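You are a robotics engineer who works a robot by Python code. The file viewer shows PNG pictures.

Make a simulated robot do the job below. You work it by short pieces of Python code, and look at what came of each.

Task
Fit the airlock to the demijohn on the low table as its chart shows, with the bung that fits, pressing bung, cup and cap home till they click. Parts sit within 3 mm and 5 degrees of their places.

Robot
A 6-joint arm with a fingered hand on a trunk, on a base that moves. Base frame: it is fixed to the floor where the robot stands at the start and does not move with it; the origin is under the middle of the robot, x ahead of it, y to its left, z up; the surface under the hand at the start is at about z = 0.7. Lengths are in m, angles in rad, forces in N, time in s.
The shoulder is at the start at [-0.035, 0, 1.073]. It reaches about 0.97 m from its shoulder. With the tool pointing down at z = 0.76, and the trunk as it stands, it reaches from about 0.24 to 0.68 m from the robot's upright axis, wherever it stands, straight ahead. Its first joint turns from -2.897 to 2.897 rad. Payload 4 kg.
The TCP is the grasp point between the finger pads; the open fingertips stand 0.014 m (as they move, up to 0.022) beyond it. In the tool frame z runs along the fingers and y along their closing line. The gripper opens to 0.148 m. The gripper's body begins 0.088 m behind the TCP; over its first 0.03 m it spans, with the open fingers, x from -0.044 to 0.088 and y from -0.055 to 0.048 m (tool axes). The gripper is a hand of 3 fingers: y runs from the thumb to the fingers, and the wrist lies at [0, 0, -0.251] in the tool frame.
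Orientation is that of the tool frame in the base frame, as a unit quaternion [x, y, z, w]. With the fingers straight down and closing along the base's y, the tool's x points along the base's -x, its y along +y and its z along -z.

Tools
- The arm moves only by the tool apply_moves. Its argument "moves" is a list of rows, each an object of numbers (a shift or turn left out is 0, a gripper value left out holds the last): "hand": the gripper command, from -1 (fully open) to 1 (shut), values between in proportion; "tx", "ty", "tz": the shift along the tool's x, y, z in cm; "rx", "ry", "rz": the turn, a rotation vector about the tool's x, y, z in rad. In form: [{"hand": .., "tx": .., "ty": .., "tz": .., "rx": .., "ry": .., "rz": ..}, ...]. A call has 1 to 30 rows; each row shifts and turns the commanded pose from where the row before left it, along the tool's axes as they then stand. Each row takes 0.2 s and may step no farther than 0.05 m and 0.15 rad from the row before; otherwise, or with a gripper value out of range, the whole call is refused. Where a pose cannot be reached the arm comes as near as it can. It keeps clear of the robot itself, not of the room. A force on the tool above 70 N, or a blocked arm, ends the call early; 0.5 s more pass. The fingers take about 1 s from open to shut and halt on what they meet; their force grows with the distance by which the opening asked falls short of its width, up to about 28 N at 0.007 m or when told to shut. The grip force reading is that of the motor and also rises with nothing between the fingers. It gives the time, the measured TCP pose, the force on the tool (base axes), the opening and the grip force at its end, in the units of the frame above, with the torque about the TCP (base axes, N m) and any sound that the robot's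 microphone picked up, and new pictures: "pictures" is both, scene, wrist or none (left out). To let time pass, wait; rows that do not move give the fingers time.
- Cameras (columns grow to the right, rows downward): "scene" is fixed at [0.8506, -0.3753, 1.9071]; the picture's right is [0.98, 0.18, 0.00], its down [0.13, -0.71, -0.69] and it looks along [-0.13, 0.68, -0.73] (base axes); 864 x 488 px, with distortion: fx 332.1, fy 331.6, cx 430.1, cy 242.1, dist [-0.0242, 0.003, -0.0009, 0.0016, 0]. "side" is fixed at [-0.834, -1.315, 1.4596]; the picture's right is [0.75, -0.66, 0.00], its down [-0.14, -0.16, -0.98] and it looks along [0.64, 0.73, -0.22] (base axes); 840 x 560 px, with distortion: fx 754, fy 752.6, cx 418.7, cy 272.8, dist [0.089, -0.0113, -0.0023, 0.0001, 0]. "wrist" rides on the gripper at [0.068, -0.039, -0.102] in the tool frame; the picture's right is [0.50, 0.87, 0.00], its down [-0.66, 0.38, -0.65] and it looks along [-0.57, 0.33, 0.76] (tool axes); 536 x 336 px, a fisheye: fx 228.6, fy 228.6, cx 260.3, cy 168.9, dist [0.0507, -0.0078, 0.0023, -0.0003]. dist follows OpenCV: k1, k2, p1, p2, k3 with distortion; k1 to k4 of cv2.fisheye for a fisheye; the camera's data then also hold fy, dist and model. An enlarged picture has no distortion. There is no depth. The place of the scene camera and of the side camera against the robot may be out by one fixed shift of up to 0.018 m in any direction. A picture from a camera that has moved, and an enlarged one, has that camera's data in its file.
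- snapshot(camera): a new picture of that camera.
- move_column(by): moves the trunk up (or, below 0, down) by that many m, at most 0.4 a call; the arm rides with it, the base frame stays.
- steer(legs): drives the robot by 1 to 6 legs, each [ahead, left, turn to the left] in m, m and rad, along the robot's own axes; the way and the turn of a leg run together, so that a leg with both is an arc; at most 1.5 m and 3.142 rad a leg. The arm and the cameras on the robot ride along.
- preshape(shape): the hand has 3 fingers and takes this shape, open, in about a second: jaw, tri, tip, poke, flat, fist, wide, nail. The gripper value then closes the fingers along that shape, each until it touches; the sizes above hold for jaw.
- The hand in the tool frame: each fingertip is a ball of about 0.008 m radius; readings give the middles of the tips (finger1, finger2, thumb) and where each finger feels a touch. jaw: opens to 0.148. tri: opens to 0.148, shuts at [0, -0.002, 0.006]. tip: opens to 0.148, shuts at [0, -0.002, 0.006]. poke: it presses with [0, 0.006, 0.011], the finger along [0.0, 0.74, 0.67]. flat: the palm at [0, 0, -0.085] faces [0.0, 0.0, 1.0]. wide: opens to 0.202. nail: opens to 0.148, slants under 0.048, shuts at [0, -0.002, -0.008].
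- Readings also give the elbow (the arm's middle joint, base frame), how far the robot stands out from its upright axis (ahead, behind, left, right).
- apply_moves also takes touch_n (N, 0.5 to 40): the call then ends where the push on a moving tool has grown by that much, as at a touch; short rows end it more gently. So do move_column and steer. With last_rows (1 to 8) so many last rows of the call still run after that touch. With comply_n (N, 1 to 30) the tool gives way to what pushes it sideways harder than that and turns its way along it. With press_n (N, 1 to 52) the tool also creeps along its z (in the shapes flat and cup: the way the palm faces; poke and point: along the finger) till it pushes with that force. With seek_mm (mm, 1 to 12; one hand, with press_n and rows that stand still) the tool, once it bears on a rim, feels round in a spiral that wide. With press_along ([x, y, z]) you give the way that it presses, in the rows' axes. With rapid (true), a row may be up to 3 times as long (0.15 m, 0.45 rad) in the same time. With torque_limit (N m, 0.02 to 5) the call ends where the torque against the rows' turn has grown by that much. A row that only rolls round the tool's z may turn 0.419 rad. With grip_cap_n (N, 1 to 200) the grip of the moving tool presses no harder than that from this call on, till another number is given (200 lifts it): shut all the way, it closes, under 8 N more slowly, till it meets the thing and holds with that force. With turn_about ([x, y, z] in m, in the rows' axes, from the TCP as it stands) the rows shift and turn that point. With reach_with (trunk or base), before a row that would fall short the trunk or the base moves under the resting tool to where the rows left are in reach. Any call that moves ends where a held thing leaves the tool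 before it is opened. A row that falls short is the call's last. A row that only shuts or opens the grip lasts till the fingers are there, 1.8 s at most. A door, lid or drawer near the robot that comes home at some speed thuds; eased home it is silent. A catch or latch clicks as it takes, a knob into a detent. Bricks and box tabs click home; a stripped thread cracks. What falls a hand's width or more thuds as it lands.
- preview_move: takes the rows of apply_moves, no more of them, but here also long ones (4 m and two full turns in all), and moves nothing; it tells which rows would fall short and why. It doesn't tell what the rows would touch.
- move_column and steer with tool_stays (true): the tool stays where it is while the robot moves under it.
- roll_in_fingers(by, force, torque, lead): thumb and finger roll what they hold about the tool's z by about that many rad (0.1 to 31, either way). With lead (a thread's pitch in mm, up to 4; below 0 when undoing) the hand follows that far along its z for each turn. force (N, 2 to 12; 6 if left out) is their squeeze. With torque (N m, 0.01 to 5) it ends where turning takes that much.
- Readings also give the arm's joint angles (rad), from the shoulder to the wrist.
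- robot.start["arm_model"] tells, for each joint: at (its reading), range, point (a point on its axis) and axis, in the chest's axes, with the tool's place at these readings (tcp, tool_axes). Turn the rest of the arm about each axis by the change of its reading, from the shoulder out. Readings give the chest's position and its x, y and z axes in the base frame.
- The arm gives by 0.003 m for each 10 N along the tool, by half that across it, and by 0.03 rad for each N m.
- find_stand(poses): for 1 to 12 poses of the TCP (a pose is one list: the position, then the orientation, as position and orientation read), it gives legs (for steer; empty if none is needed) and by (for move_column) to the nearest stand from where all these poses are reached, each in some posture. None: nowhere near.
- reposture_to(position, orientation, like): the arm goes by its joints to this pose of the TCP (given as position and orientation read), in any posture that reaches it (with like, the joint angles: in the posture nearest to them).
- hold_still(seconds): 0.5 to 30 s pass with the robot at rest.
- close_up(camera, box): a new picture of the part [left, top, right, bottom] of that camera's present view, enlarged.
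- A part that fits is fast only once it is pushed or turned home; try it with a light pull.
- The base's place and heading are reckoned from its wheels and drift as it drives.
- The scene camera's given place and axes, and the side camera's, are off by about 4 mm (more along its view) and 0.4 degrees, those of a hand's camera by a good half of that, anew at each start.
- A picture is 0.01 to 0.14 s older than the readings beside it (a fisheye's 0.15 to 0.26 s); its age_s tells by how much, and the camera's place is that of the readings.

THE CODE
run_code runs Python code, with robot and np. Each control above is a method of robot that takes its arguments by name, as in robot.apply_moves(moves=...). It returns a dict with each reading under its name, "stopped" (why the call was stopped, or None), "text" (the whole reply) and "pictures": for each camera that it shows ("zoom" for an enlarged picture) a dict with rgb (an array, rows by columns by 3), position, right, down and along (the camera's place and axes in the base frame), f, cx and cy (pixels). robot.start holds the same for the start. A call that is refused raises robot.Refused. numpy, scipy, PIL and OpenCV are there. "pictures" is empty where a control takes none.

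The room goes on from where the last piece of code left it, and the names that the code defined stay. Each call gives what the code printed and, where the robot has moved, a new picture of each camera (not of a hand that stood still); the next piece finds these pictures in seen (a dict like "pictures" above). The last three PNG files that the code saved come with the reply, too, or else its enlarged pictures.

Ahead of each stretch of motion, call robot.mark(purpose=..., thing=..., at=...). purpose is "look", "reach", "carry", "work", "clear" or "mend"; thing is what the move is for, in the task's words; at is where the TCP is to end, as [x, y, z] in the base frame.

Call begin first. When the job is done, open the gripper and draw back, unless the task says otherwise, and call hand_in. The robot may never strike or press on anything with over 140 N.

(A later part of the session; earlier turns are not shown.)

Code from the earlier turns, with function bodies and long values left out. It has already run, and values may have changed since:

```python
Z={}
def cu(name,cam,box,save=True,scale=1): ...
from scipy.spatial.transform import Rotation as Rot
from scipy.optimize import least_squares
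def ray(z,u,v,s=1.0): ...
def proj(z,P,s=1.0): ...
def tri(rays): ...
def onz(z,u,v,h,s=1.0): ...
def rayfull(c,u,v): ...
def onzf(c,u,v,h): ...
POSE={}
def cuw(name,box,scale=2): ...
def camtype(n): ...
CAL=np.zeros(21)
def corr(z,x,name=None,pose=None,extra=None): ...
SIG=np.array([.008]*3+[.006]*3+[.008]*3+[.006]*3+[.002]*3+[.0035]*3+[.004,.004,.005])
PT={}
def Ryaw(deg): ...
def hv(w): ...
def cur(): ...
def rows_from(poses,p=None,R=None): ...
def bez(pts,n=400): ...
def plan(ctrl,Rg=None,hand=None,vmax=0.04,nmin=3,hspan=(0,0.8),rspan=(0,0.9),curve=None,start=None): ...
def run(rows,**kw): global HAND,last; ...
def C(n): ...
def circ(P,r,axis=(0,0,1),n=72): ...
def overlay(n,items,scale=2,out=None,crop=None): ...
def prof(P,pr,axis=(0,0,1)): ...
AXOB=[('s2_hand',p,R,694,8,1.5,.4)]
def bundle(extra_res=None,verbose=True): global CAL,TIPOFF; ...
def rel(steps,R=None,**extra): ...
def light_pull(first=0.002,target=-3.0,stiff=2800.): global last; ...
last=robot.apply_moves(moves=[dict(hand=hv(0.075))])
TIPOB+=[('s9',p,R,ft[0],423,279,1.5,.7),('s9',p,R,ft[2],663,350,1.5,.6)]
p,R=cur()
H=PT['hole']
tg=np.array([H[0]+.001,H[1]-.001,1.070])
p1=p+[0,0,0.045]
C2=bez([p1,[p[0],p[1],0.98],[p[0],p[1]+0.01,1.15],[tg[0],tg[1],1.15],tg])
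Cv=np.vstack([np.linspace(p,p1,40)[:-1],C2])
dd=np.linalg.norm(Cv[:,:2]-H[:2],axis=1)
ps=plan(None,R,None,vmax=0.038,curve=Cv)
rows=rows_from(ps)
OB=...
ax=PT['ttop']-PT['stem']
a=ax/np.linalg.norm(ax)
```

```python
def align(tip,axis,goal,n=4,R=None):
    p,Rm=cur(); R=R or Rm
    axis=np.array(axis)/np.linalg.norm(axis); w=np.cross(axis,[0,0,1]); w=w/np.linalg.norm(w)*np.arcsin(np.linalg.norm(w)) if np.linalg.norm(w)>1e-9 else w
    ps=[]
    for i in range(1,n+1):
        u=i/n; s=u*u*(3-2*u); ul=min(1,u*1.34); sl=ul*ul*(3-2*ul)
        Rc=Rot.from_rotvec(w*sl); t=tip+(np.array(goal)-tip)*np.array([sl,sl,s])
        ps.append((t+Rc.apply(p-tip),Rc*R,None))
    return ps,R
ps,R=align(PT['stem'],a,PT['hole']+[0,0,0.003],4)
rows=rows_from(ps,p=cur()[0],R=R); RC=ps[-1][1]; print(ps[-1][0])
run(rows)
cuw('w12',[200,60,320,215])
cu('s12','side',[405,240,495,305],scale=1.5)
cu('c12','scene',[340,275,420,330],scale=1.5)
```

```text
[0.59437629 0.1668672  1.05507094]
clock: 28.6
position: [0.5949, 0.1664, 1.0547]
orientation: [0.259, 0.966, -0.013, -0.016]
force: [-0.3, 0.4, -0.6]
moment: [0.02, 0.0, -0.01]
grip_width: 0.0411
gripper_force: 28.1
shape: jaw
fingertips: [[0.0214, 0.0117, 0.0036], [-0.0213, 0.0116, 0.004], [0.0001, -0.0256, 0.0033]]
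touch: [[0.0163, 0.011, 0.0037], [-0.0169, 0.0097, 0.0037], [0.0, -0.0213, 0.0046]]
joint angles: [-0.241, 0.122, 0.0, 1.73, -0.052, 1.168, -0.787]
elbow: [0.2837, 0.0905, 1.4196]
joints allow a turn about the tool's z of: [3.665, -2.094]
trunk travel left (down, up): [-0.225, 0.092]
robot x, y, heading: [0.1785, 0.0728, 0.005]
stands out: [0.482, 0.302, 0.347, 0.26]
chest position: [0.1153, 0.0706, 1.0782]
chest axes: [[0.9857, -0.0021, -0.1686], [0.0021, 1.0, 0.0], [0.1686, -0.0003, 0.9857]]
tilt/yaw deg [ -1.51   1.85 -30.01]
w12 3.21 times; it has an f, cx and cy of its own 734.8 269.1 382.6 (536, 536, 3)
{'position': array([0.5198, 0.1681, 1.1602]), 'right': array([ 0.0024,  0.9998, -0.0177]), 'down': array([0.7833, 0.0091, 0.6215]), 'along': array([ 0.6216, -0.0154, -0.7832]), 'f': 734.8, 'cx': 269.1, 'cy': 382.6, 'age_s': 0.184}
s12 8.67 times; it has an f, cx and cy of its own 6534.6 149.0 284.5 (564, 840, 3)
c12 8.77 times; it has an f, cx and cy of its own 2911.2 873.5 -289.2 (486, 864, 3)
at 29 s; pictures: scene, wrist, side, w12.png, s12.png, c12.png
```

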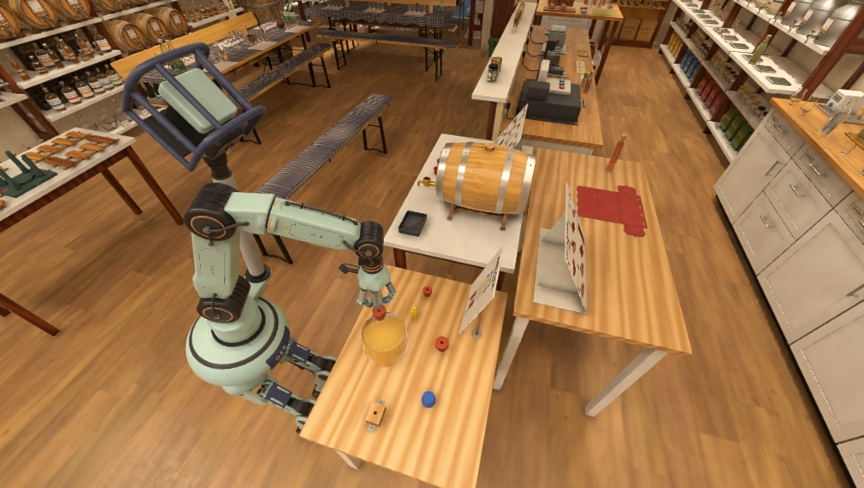

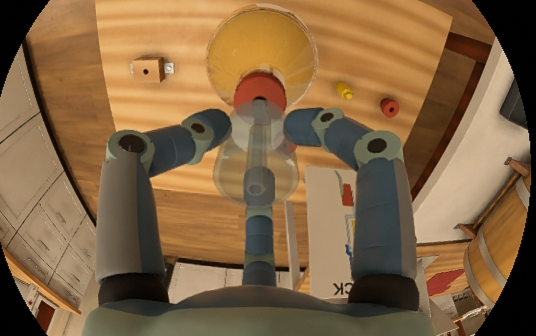

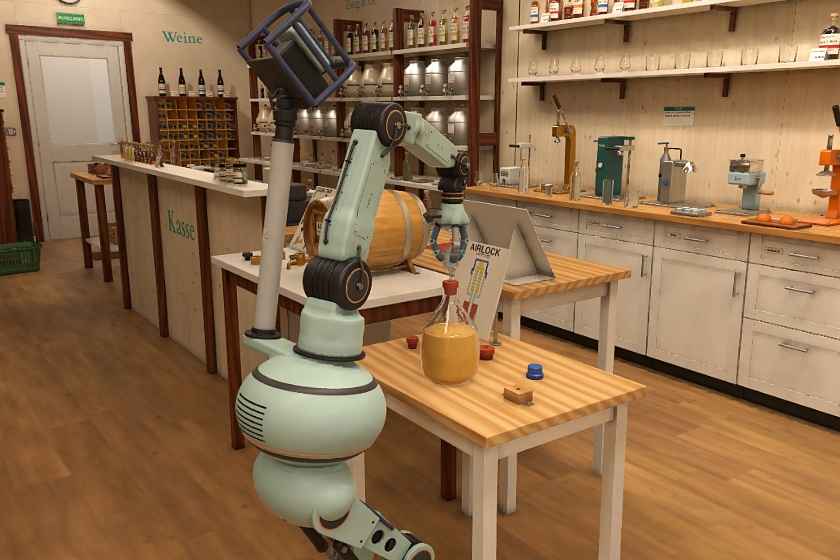

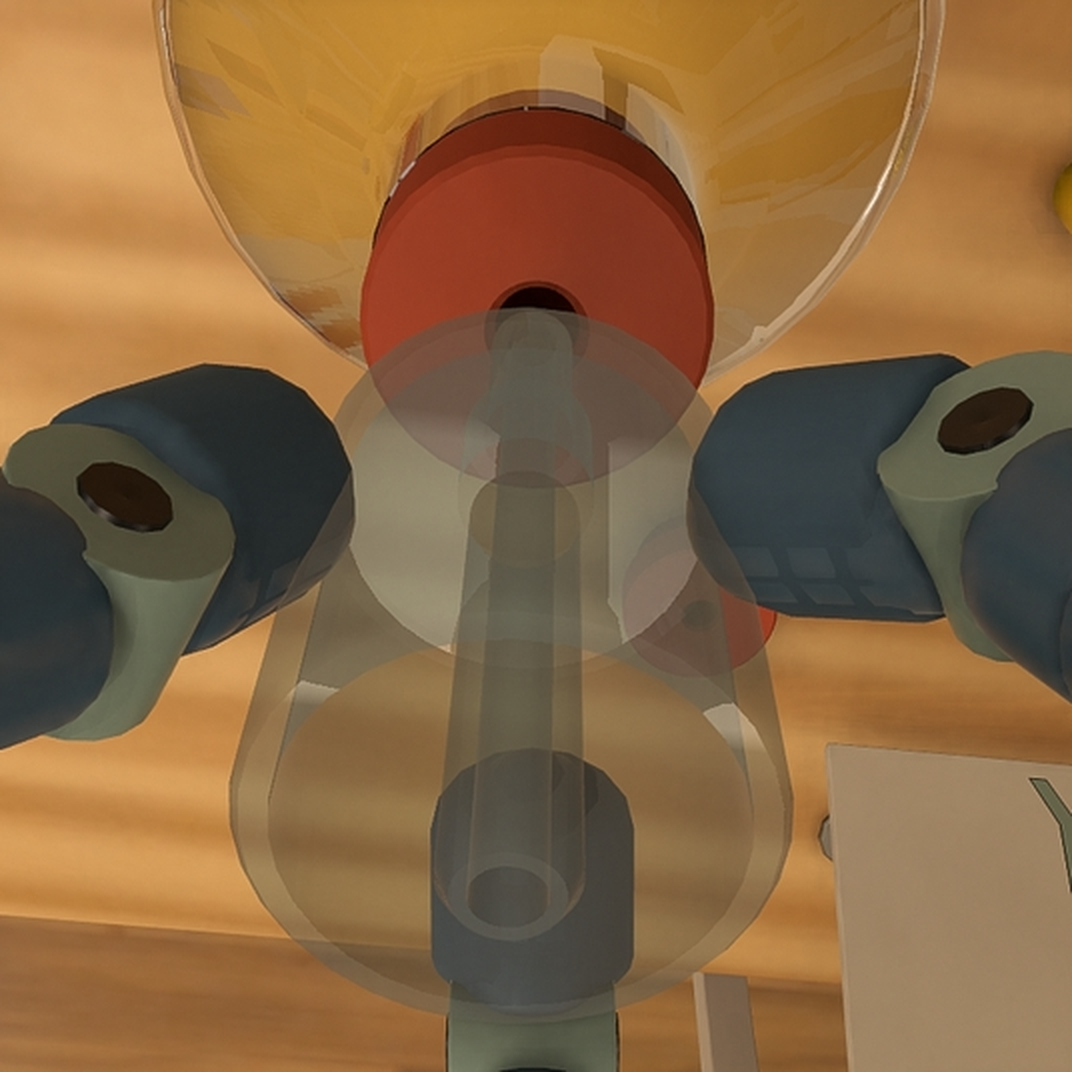

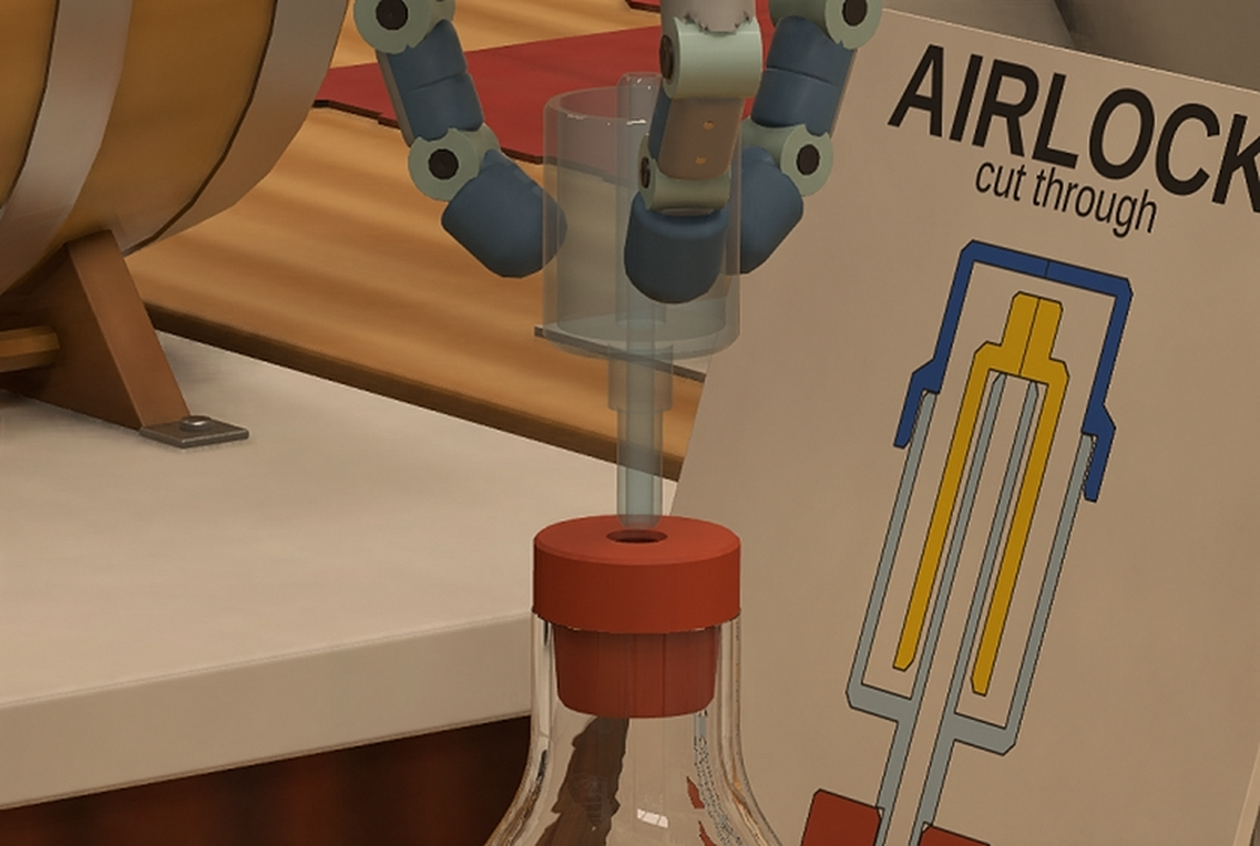

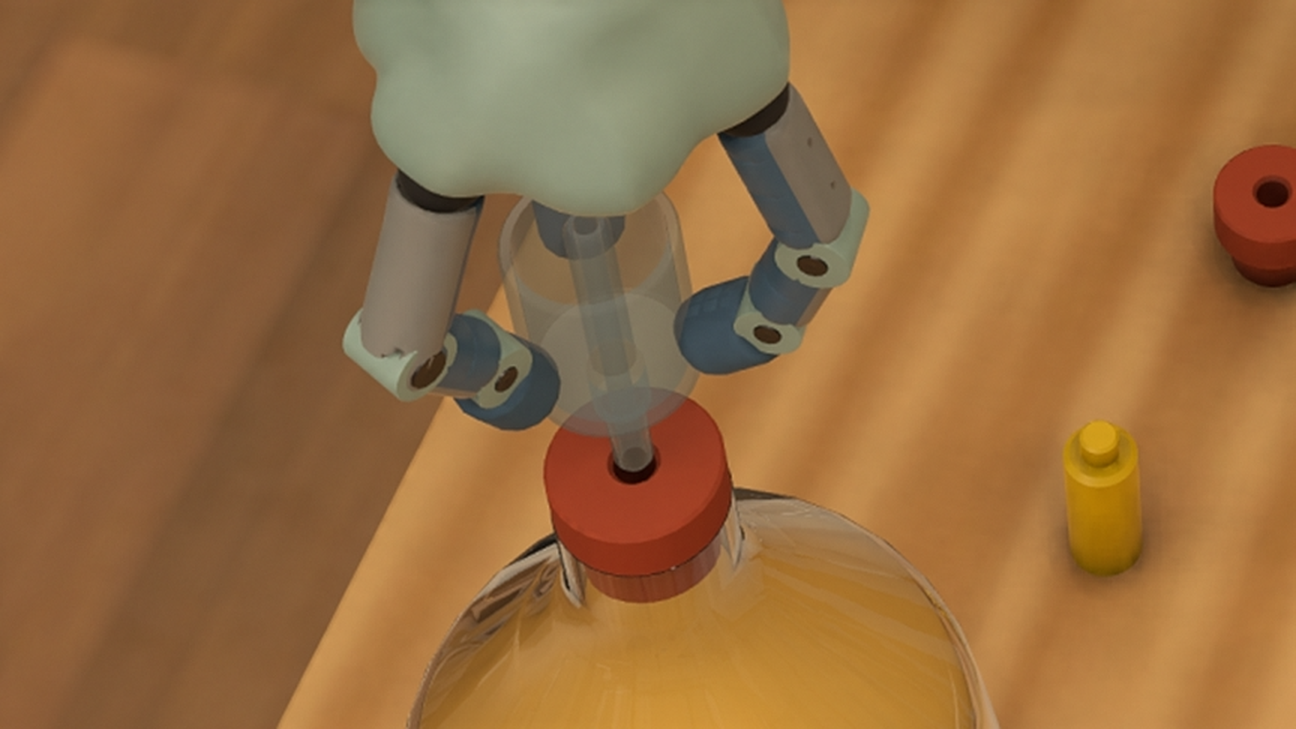

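```python
RC=cur()[1]
steps=[[-.0004,.0007,-.001],[0,0,-.003]]+[[0,0,-.0045]]*5+[[0,0,-.002]]*1
run(rel(steps,R=RC),touch_n=6)
cu('s13','side',[405,240,495,305],scale=1.5)
```

```text
clock: 30.6
position: [0.5933, 0.1669, 1.027]
orientation: [0.26, 0.965, -0.014, -0.017]
force: [-0.1, -1.4, 3.4]
moment: [-0.01, 0.06, -0.02]
grip_width: 0.0412
gripper_force: 28.0
shape: jaw
fingertips: [[0.0214, 0.0117, 0.0036], [-0.0213, 0.0116, 0.004], [0.0001, -0.0256, 0.0033]]
touch: [[0.0171, 0.0091, 0.0043], [-0.017, 0.0097, 0.0033], [-0.0001, -0.0228, 0.0036]]
joint angles: [-0.239, 0.148, 0.0, 1.778, -0.054, 1.093, -0.784]
elbow: [0.2946, 0.0912, 1.4186]
joints allow a turn about the tool's z of: [3.665, -2.094]
trunk travel left (down, up): [-0.225, 0.092]
robot x, y, heading: [0.1785, 0.0728, 0.005]
stands out: [0.481, 0.303, 0.347, 0.26]
chest position: [0.1149, 0.0703, 1.0782]
chest axes: [[0.9857, -0.002, -0.1683], [0.0021, 1.0, 0.0002], [0.1683, -0.0005, 0.9857]]
heard: snap
tilt/yaw deg [ -1.62   1.97 -30.15]
s13 8.67 times; it has an f, cx and cy of its own 6534.6 149.0 284.5 (564, 840, 3)
at 31 s; pictures: scene, wrist, side, s13.png
```

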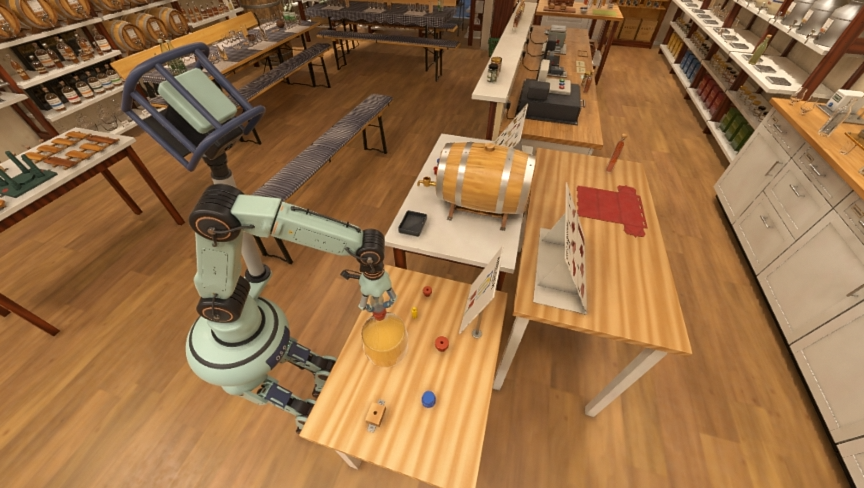

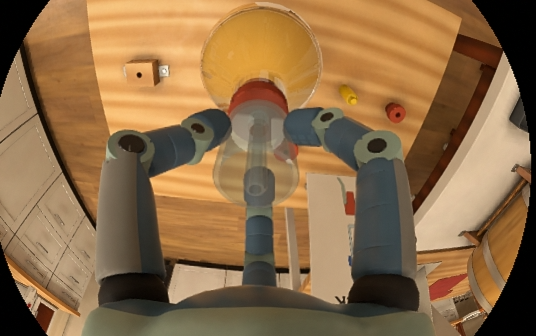

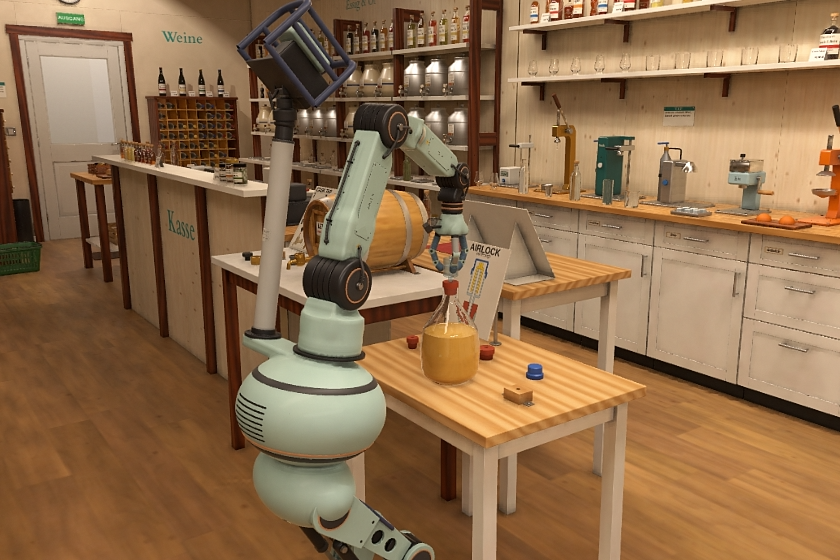

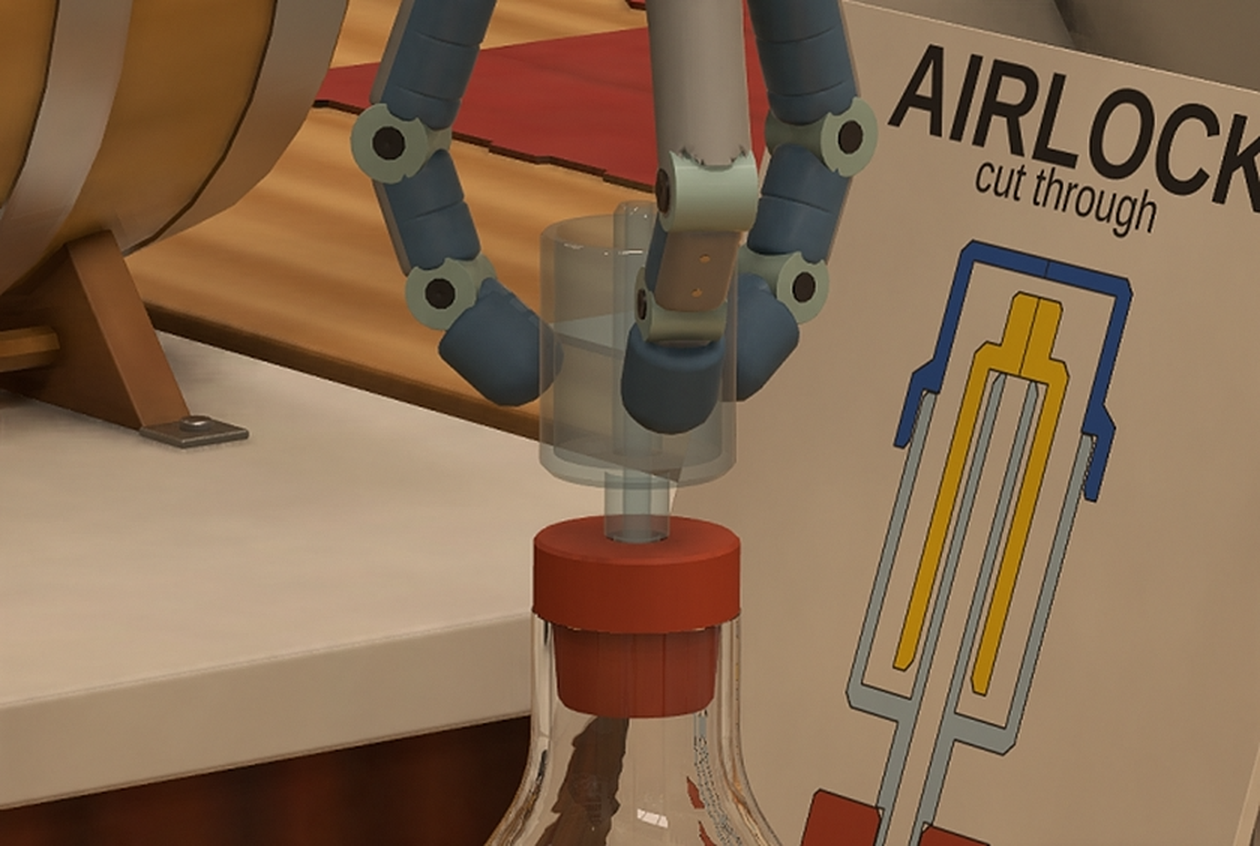

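```python
robot.mark(purpose='work',thing='cup: light pull',at=[0.5933,0.1669,1.029])
run(rel([[0,0,.0018],[0,0,.0018],[0,0,0],[0,0,0]],R=RC))
cu('s14','side',[405,240,495,305],scale=1.5)
```

```text
clock: 31.4
position: [0.5928, 0.1666, 1.0283]
orientation: [0.26, 0.965, -0.014, -0.017]
force: [-0.1, -0.8, -5.3]
mean force: [-0.06, -1.22, -4.47]
moment: [0.01, 0.02, 0.0]
grip_width: 0.0411
gripper_force: 27.5
shape: jaw
fingertips: [[0.0214, 0.0117, 0.0036], [-0.0213, 0.0116, 0.004], [0.0001, -0.0256, 0.0033]]
touch: [[0.0166, 0.0093, 0.004], [-0.0169, 0.0099, 0.0045], [0.0006, -0.0213, 0.004]]
joint angles: [-0.239, 0.147, 0.0, 1.778, -0.054, 1.094, -0.785]
elbow: [0.293, 0.0908, 1.4157]
joints allow a turn about the tool's z of: [3.665, -2.094]
trunk travel left (down, up): [-0.225, 0.092]
robot x, y, heading: [0.1785, 0.0728, 0.005]
stands out: [0.481, 0.302, 0.347, 0.26]
chest position: [0.1154, 0.0705, 1.0782]
chest axes: [[0.9856, -0.002, -0.1688], [0.002, 1.0, 0.0001], [0.1688, -0.0004, 0.9856]]
tilt/yaw deg [ -1.62   1.97 -30.15]
s14 8.67 times; it has an f, cx and cy of its own 6534.6 149.0 284.5 (564, 840, 3)
at 31 s; pictures: scene, wrist, side, s14.png
```

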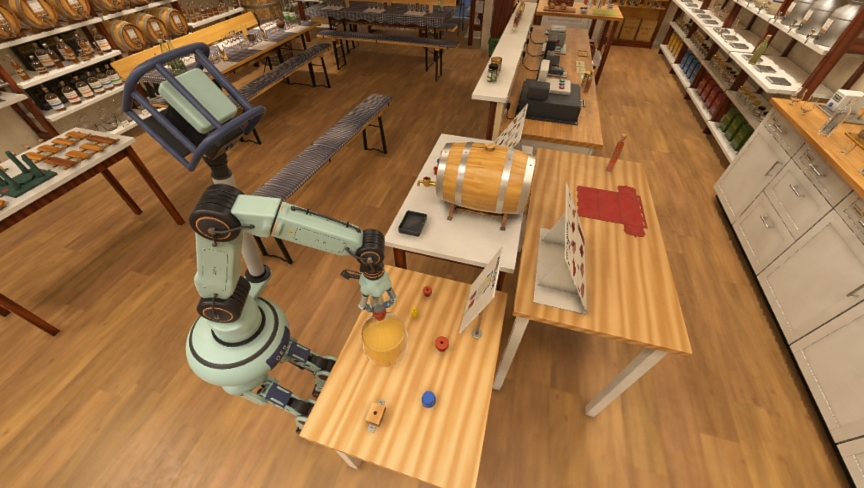

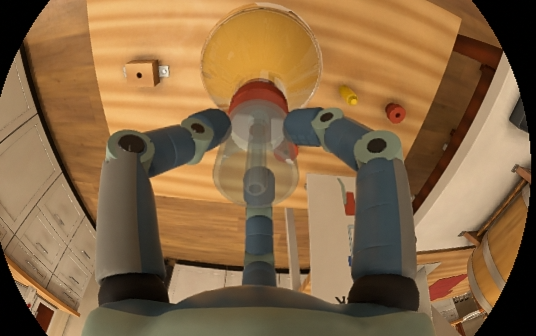

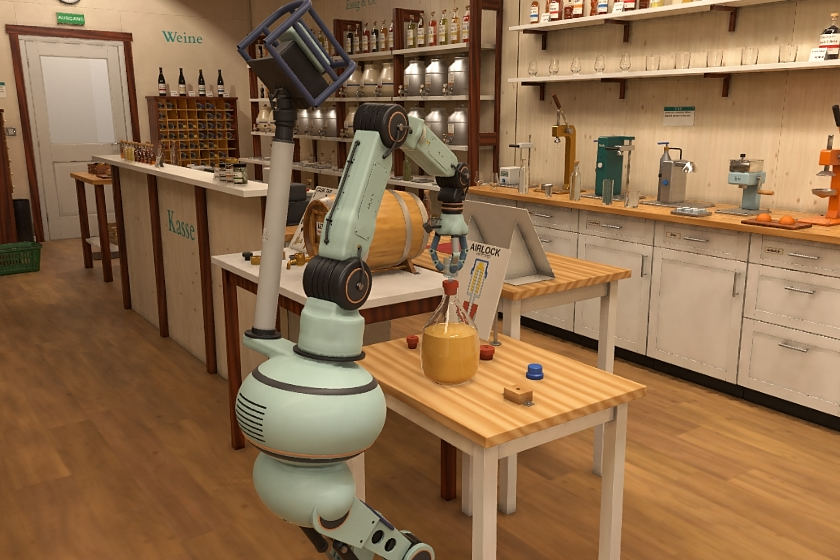

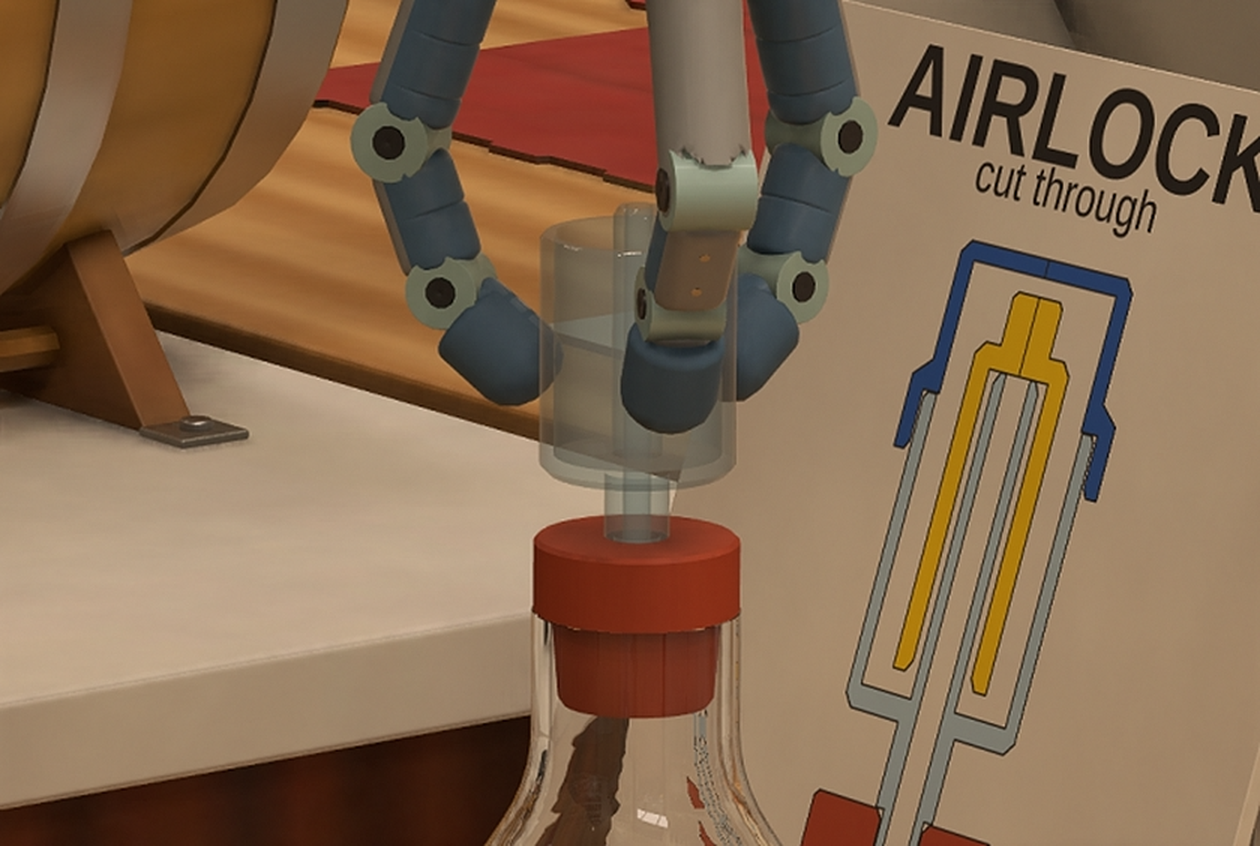

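```python
# finger1's last hub as a rigid marker on the hand, seen by the side camera
data=[('s3_hand',449,519,[0.7334,-0.0905,0.7332]),('s4',397,313,[0.588,0.1685,1.0165]),('s5',421,479,[0.5922,0.1644,0.981]),('s8',418,485,[0.5915,0.1662,0.9808]),
      ('s10',426,445,[0.6162,-0.0683,0.7732]),('s11',436,102,[0.5907,0.164,1.070])]
for n,u,v,t in data:
    o,d=ray(C(n),u,v,1.5); t=np.array(t)
    e=np.array([np.cos(np.radians(120)),np.sin(np.radians(120)),0]); nrm=np.array([e[1],-e[0],0])
    q=t-0.009*nrm   # near face of the hub
    lam=((q-o)@nrm)/(d@nrm); X=o+lam*d
    print(n,'radial',round((X-t)@e*1000,1),'z above tcp',round((X-t)[2]*1000,1))
print(proj(C('s3_hand'),PT['bM'],1.5))
for n in ['w2_bM','w3_bM','w4','w9','w11']: print(n,Z[n]['position'],POSE[n][0], (np.array(Z[n]['position'])-POSE[n][0]).round(4))
```

```text
s3_hand radial 43.9 z above tcp 5.6
s4 radial 43.4 z above tcp 7.8
s5 radial 44.5 z above tcp 9.3
s8 radial 43.3 z above tcp 8.1
s10 radial 42.7 z above tcp 6.3
s11 radial 43.7 z above tcp 9.5
[631.70014924 546.11586035]
w2_bM [ 0.6603 -0.0901  0.8883] [ 0.7391 -0.0902  0.786 ] [-7.880e-02  1.000e-04  1.023e-01]
w3_bM [ 0.6552 -0.0896  0.8343] [ 0.7334 -0.0905  0.7332] [-0.0782  0.0009  0.1011]
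w4 [0.51   0.1673 1.1173] [0.588  0.1685 1.0165] [-0.078  -0.0012  0.1008]
w9 [ 0.5391 -0.069   0.9315] [ 0.6178 -0.0695  0.8291] [-0.0787  0.0005  0.1024]
w11 [0.51   0.164  1.1724] [0.5907 0.164  1.07  ] [-0.0807  0.      0.1024]
at 31 s; pictures: none, as the robot has not moved
```

```python
ST={ # station: (tcp reading, quat reading, wrist picture giving a second reading, pictures)
 0:(robot.start['position'],robot.start['orientation'],'w_all',['w_all']),
 1:(*POSE['w1_neck'],'w1_neck',['w1_neck','w1_parts','w1_L']),
 2:(*POSE['w2_bM'],'w2_bM',['w2_bM','w2_L','w2_fl','w2_fr','w2_f2','s2_hand']),
 3:(*POSE['w3_bM'],'w3_bM',['w3_bM','s3_hand']),
 4:(*POSE['w4'],'w4',['w4','w4_r','w4_l','s4','c4']),
 9:(*POSE['w9'],'w9',['w9','w9_cap','s9']),
 10:([0.6162,-0.0683,0.7732],[0.26,0.966,-0.001,-0.001],None,['s10']),
 11:(*POSE['w11'],'w11',['w11','s11','c11']),
 12:(*POSE['w12'],'w12',['w12','s12','c12']),
 14:(last['position'],last['orientation'],None,['s14'])}
def Mof(z): 
    M=np.stack([z['right'],z['down'],z['along']],1); return Rot.from_matrix(M)
ms=[(Rot.from_quat(v[1]).inv().apply(np.array(Z[v[2]]['position'])-v[0]),(Rot.from_quat(v[1]).inv()*Mof(Z[v[2]])).as_quat()) for v in ST.values() if v[2]]
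print(np.mean([m[0] for m in ms],0),np.std([m[0] for m in ms],0))
MP=np.array([0.068,-0.03926,-0.102]); MR=Rot.from_quat([m[1] for m in ms]).mean()
# tool-fixed points: (picture,name,u,v,scale,sigma px)
TF=[('s3_hand','hubB',449,519,1.5,2),('s4','hubB',397,313,1.5,3),('s10','hubC',426,445,1.5,1),('s11','hubC',436,102,1.5,1),('s12','hubC',442,163,1.5,1),('s14','hubC',440,293,1.5,1.5),
    ('w11','hubC',985,419,2,2),
    ('s10','ttopT',588,381,1.5,1.5),('s11','ttopT',633,14,1.5,1.5),('c11','ttopT',549,192,1.5,1.5),('w11','ttopT',508,896,2,1.5),('s12','ttopT',641,78,1.5,1.5),('c12','ttopT',584,224,1.5,1.5),
    ('s11','stemT',639,458,1.5,1),('c11','stemT',620,428,1.5,1.5),('w11','stemT',531,339,2,2),('s12','stemT',640,524,1.5,1),('c12','stemT',633,458,1.5,1.5),
    ('w3_bM','bungT3',528.5,734,2,1),('s3_hand','bungT3',628,545,1.5,1.5),
    ('w4','bungT',535.5,780,2,1),('c4','bungT',600,290,1.5,1.5),('s4','bungT',618,337,1.5,1.5)]
OB2=[o for o in OB if o[1] not in ('held1','stem','ttop')]+[('w12','hole',537,331,2,1.5)]
TP={'hubB':np.array([.04,.015,-.008]),'hubC':np.array([.04,.015,-.008]),'ttopT':np.array([0,0,-.03]),'stemT':np.array([0,0,.067]),'bungT':np.array([0,0,-.003]),'bungT3':np.array([0,0,-.003])}
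def bundle2(verbose=True):
    global CAL,STP
    names=sorted({o[1] for o in OB2}); tn=sorted({o[1] for o in TF}); sk=list(ST)
    so={n:k for k in sk for n in ST[k][3]}
    for k in names:
        if k not in PT: PT[k]=tri([ray(Z[n],u,v,s) for n,kk,u,v,s,_ in OB2 if kk==k])[0]
    base={}
    for k in sk:
        p=np.array(ST[k][0],float);R=Rot.from_quat(ST[k][1])
        if ST[k][2]:
            z=Z[ST[k][2]]; R2=Mof(z)*MR.inv(); R=Rot.concatenate([R,R2]).mean(); p=(p+np.array(z['position'])-R.apply(MP))/2
        sg=[.0005 if ST[k][2] else .0007]*3+[.001]*3
        if k==0: sg=[.004,.004,.0007,.001,.001,.005]
        if k==1: sg=[.005]*3+[.008]*3
        base[k]=(p,R,np.array(sg))
    x0=np.concatenate([CAL[:18],np.zeros(6*len(sk)),np.ravel([PT[k] for k in names]),np.ravel([TP.get(k,np.zeros(3)) for k in tn]),TIPOFF])
    i1=18+6*len(sk); i2=i1+3*len(names)
    def poses(x): return {k:(base[k][0]+x[18+6*i:21+6*i],Rot.from_rotvec(x[21+6*i:24+6*i])*base[k][1]) for i,k in enumerate(sk)}
    def f(x):
        P=dict(zip(names,x[i1:i2].reshape(-1,3))); T=dict(zip(tn,x[i2:-2].reshape(-1,3))); S=poses(x); cs={}; out=[]
        def cam(n):
            if n not in cs:
                z=Z[n]
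                if camtype(n)=='wrist':
                    p,R=S[so[n]]; M=(R*MR).as_matrix(); z=dict(z,position=p+R.apply(MP),right=M[:,0],down=M[:,1],along=M[:,2])
                cs[n]=corr(z,x)
            return cs[n]
        for n,k,u,v,s,sg in OB2: out+=list((proj(cam(n),P[k],s)-[u,v])/s/sg)
        for n,k,u,v,s,sg in TF:
            p,R=S[so[n]]; out+=list((proj(cam(n),p+R.apply(T[k]),s)-[u,v])/s/sg)
        for n,_,_,t,u,v,s,sg in TIPOB:
            p,R=S[so[n]]; rad=np.array([t[0],t[1],0]);rad/=np.linalg.norm(rad)
            Q=p+R.apply(t+rad*x[-2]+np.array([0,0,x[-1]])); c=cam(n)
            out+=list((proj(c,Q,s)-[u,v])/s/c['f']*((Q-c['position'])@c['along'])*1000/(sg*1.5))
        for n,_,_,u,v,s,sg in AXOB:
            p,R=S[so[n]]; o,d=ray(cam(n),u,v,s); nn=np.cross(d,R.apply([0,0,1])); out.append((p-o)@nn/np.linalg.norm(nn)*1000/sg)
        out+=list(x[:18]/SIG[:18])+list(x[18:i1]/np.concatenate([base[k][2] for k in sk]))+list(x[-2:]/.003)
        out+=list((T['hubB']-[.04,.015,-.008])/.01)
        out+=[(P['bS'][2]-P['bM'][2])/.0003,(P['bL'][2]-P['bM'][2])/.0003,(P['screw'][2]-P['screw2'][2])/.0003]
        return np.array(out)
    s=least_squares(f,x0,x_scale=1e-3)
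    CAL[:18]=s.x[:18]; sd=np.sqrt(np.diag(np.linalg.inv(s.jac.T@s.jac))); STP=poses(s.x)
    for i,k in enumerate(names):
        PT[k]=s.x[i1+3*i:i1+3*i+3]
        if verbose: print(k,PT[k].round(4),(1000*sd[i1+3*i:i1+3*i+3]).round(1))
    for i,k in enumerate(tn):
        TP[k]=s.x[i2+3*i:i2+3*i+3]
        if verbose: print(k,(1000*TP[k]).round(1),(1000*sd[i2+3*i:i2+3*i+3]).round(1))
    if verbose:
        print('cal',(s.x[:18]*1000).round(1),'tipoff',(s.x[-2:]*1000).round(1),'cost',2*s.cost,len(s.fun)-len(s.x))
        for i,k in enumerate(sk): print(k,(s.x[18+6*i:24+6*i]*1000).round(1))
        rr=s.fun[:2*len(OB2+TF)].reshape(-1,2); print([(o[0],o[1],r_.round(1).tolist()) for o,r_ in zip(OB2+TF,rr) if np.abs(r_).max()>1.8])
    return s
s=bundle2()
```

```text
[ 0.06826743 -0.0391493  -0.10207627] [0.00079206 0.00103924 0.00073139]
bL [0.7955 0.2179 0.7336] [1.  0.8 1.7]
bM [ 0.7336 -0.0894  0.7336] [0.7 0.5 1.7]
bS [0.6957 0.449  0.7336] [1.2 1.1 1.7]
bell [0.6642 0.3314 0.7598] [1. 1. 2.]
cap [0.7813 0.0119 0.7325] [0.8 0.6 1.7]
cup [ 0.6171 -0.0684  0.7939] [0.7 0.6 1.7]
hole [0.5918 0.166  0.9844] [0.7 0.5 1.6]
neck [0.592  0.1657 0.9687] [0.8 0.6 1.6]
screw [ 0.6127 -0.1096  0.7036] [0.7 0.6 1.7]
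screw2 [ 0.6217 -0.0265  0.7035] [0.8 0.6 1.7]
tube [ 0.6172 -0.0681  0.7997] [0.7 0.5 1.7]
bungT [-0.3  1.  -4.1] [0.6 0.6 1.7]
bungT3 [-0.2  0.4 -2.4] [0.8 0.7 1.9]
hubB [42.6 10.6 -8.4] [1.8 5.4 2.3]
hubC [41.  13.5 -8.7] [0.5 0.7 1.7]
stemT [-0.8  0.8 68. ] [0.5 0.7 1.7]
ttopT [  1.9  -2.6 -29.5] [0.6 0.6 1.6]
cal [ 7.3  0.9 -0.5  4.7  1.1 -4.6  5.5  5.   6.2  1.   3.1 -4.3  0.9  0.2
  0.6 -6.   1.2  3.6] tipoff [2.7 1.5] cost 88.56383946190479 136
0 [ 1.7  0.8  0.1  0.1  0.  -1. ]
1 [-6.2 -2.1 -0.8  0.4  3.  -1.2]
2 [ 0.4 -0.1  0.3  0.5  0.  -0.1]
3 [-0.5  0.4 -0.5 -0.  -0.   0. ]
4 [ 0.   0.1 -0.2 -0.1  0.2 -0.1]
9 [ 0.8 -0.1  1.1  0.1 -0.2 -0.1]
10 [-0.5 -0.3 -1.6 -0.1 -0.1  0. ]
11 [ 0.3  0.   0.1 -0.  -0.5 -0. ]
12 [-0.8 -0.1  0.3 -0.   0.2 -0. ]
14 [ 0.1 -0.3 -0.7 -0.  -0.   0. ]
[]
at 31 s; pictures: none, as the robot has not moved
```

```python
p,R=cur(); Bp=PT['bell']
robot.mark(purpose='clear',thing='cup',at=[p[0],p[1],1.09])
tg=np.array([Bp[0],Bp[1],0.795])
p1=p+[0,0,0.035]
C2=bez([p1,[p[0],p[1],1.14],[p[0]+0.02,p[1]+0.05,1.16],[tg[0],tg[1]+0.02,1.13],[tg[0],tg[1],0.95],tg])
Cv=np.vstack([np.linspace(p,p1,40)[:-1],C2]); dd=np.linalg.norm(Cv[:,:2]-PT['hole'][:2],axis=1)
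for i in range(0,440,25): print(Cv[i].round(3),dd[i].round(3))
HAND=hv(0.07)
ps=plan(None,Ryaw(-55),hv(0.05),vmax=0.042,curve=Cv,hspan=(0.35,0.9),rspan=(0.12,0.75))
rows=rows_from(ps); print(len(rows),robot.preview_move(moves=rows)['text'])
last=robot.apply_moves(moves=[dict(hand=hv(0.07))]); print(last['position'],last['force'],last['grip_width'],last['stopped'])
robot.mark(purpose='reach',thing='yellow bell (float)',at=[Bp[0],Bp[1],0.751])
run(rows); print('target',tg)
cuw('w15',[215,60,305,150])
cu('c15','scene',[375,270,455,330],scale=1.5)
cu('s15','side',[405,240,495,305],scale=1.5)
```

```text
[0.593 0.167 1.028] 0.001
[0.593 0.167 1.051] 0.001
[0.593 0.167 1.073] 0.002
[0.594 0.171 1.093] 0.006
[0.598 0.179 1.109] 0.014
[0.602 0.191 1.119] 0.027
[0.608 0.206 1.125] 0.043
[0.615 0.223 1.125] 0.062
[0.623 0.242 1.12 ] 0.082
[0.631 0.261 1.109] 0.103
[0.638 0.279 1.092] 0.122
[0.645 0.295 1.068] 0.14
[0.651 0.309 1.038] 0.155
[0.656 0.32  1.003] 0.167
[0.66  0.327 0.962] 0.175
[0.663 0.331 0.918] 0.179
[0.664 0.332 0.87 ] 0.181
[0.664 0.332 0.82 ] 0.181
16 every row is in reach
fingertips at the last pose, as now bent (base frame): [[0.662, 0.356, 0.792], [0.686, 0.322, 0.792], [0.643, 0.317, 0.792]]
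[0.5928, 0.1666, 1.0283] [0.0, 0.1, -0.7] 0.0701 None
clock: 36.6
position: [0.6632, 0.3319, 0.7954]
orientation: [0.46, 0.888, -0.001, 0.001]
force: [-1.0, -0.9, 0.5]
moment: [0.02, -0.03, 0.02]
grip_width: 0.0496
gripper_force: 0.1
shape: jaw
fingertips: [[0.0279, 0.0161, 0.0066], [-0.0276, 0.0158, 0.005], [-0.0009, -0.0326, 0.0061]]
joint angles: [-0.471, 0.757, 0.0, 1.485, -0.117, 0.752, -0.065]
elbow: [0.4354, 0.2006, 1.2706]
joints allow a turn about the tool's z of: [2.967, -2.793]
trunk travel left (down, up): [-0.225, 0.092]
robot x, y, heading: [0.1785, 0.0728, 0.005]
stands out: [0.552, 0.302, 0.347, 0.26]
chest position: [0.1151, 0.0705, 1.0782]
chest axes: [[0.9857, -0.002, -0.1685], [0.0021, 1.0, 0.0], [0.1685, -0.0004, 0.9857]]
tilt/yaw deg [ -0.12  -0.12 -54.77]
target [0.66424031 0.33137841 0.795     ]
w15 5.41 times; it has an f, cx and cy of its own 1237.2 269.5 638.4 (536, 536, 3)
{'position': array([0.5926, 0.3655, 0.8972]), 'right': array([ 0.4202,  0.9075, -0.0012]), 'down': array([ 0.6855, -0.3165,  0.6558]), 'along': array([ 0.5946, -0.2764, -0.755 ]), 'f': 1237.2, 'cx': 269.5, 'cy': 638.4, 'age_s': 0.2}
c15 8.04 times; it has an f, cx and cy of its own 2671.4 554.2 -224.7 (486, 864, 3)
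s15 8.67 times; it has an f, cx and cy of its own 6534.6 149.0 284.5 (564, 840, 3)
at 37 s; pictures: scene, wrist, side, w15.png, c15.png, s15.png
```

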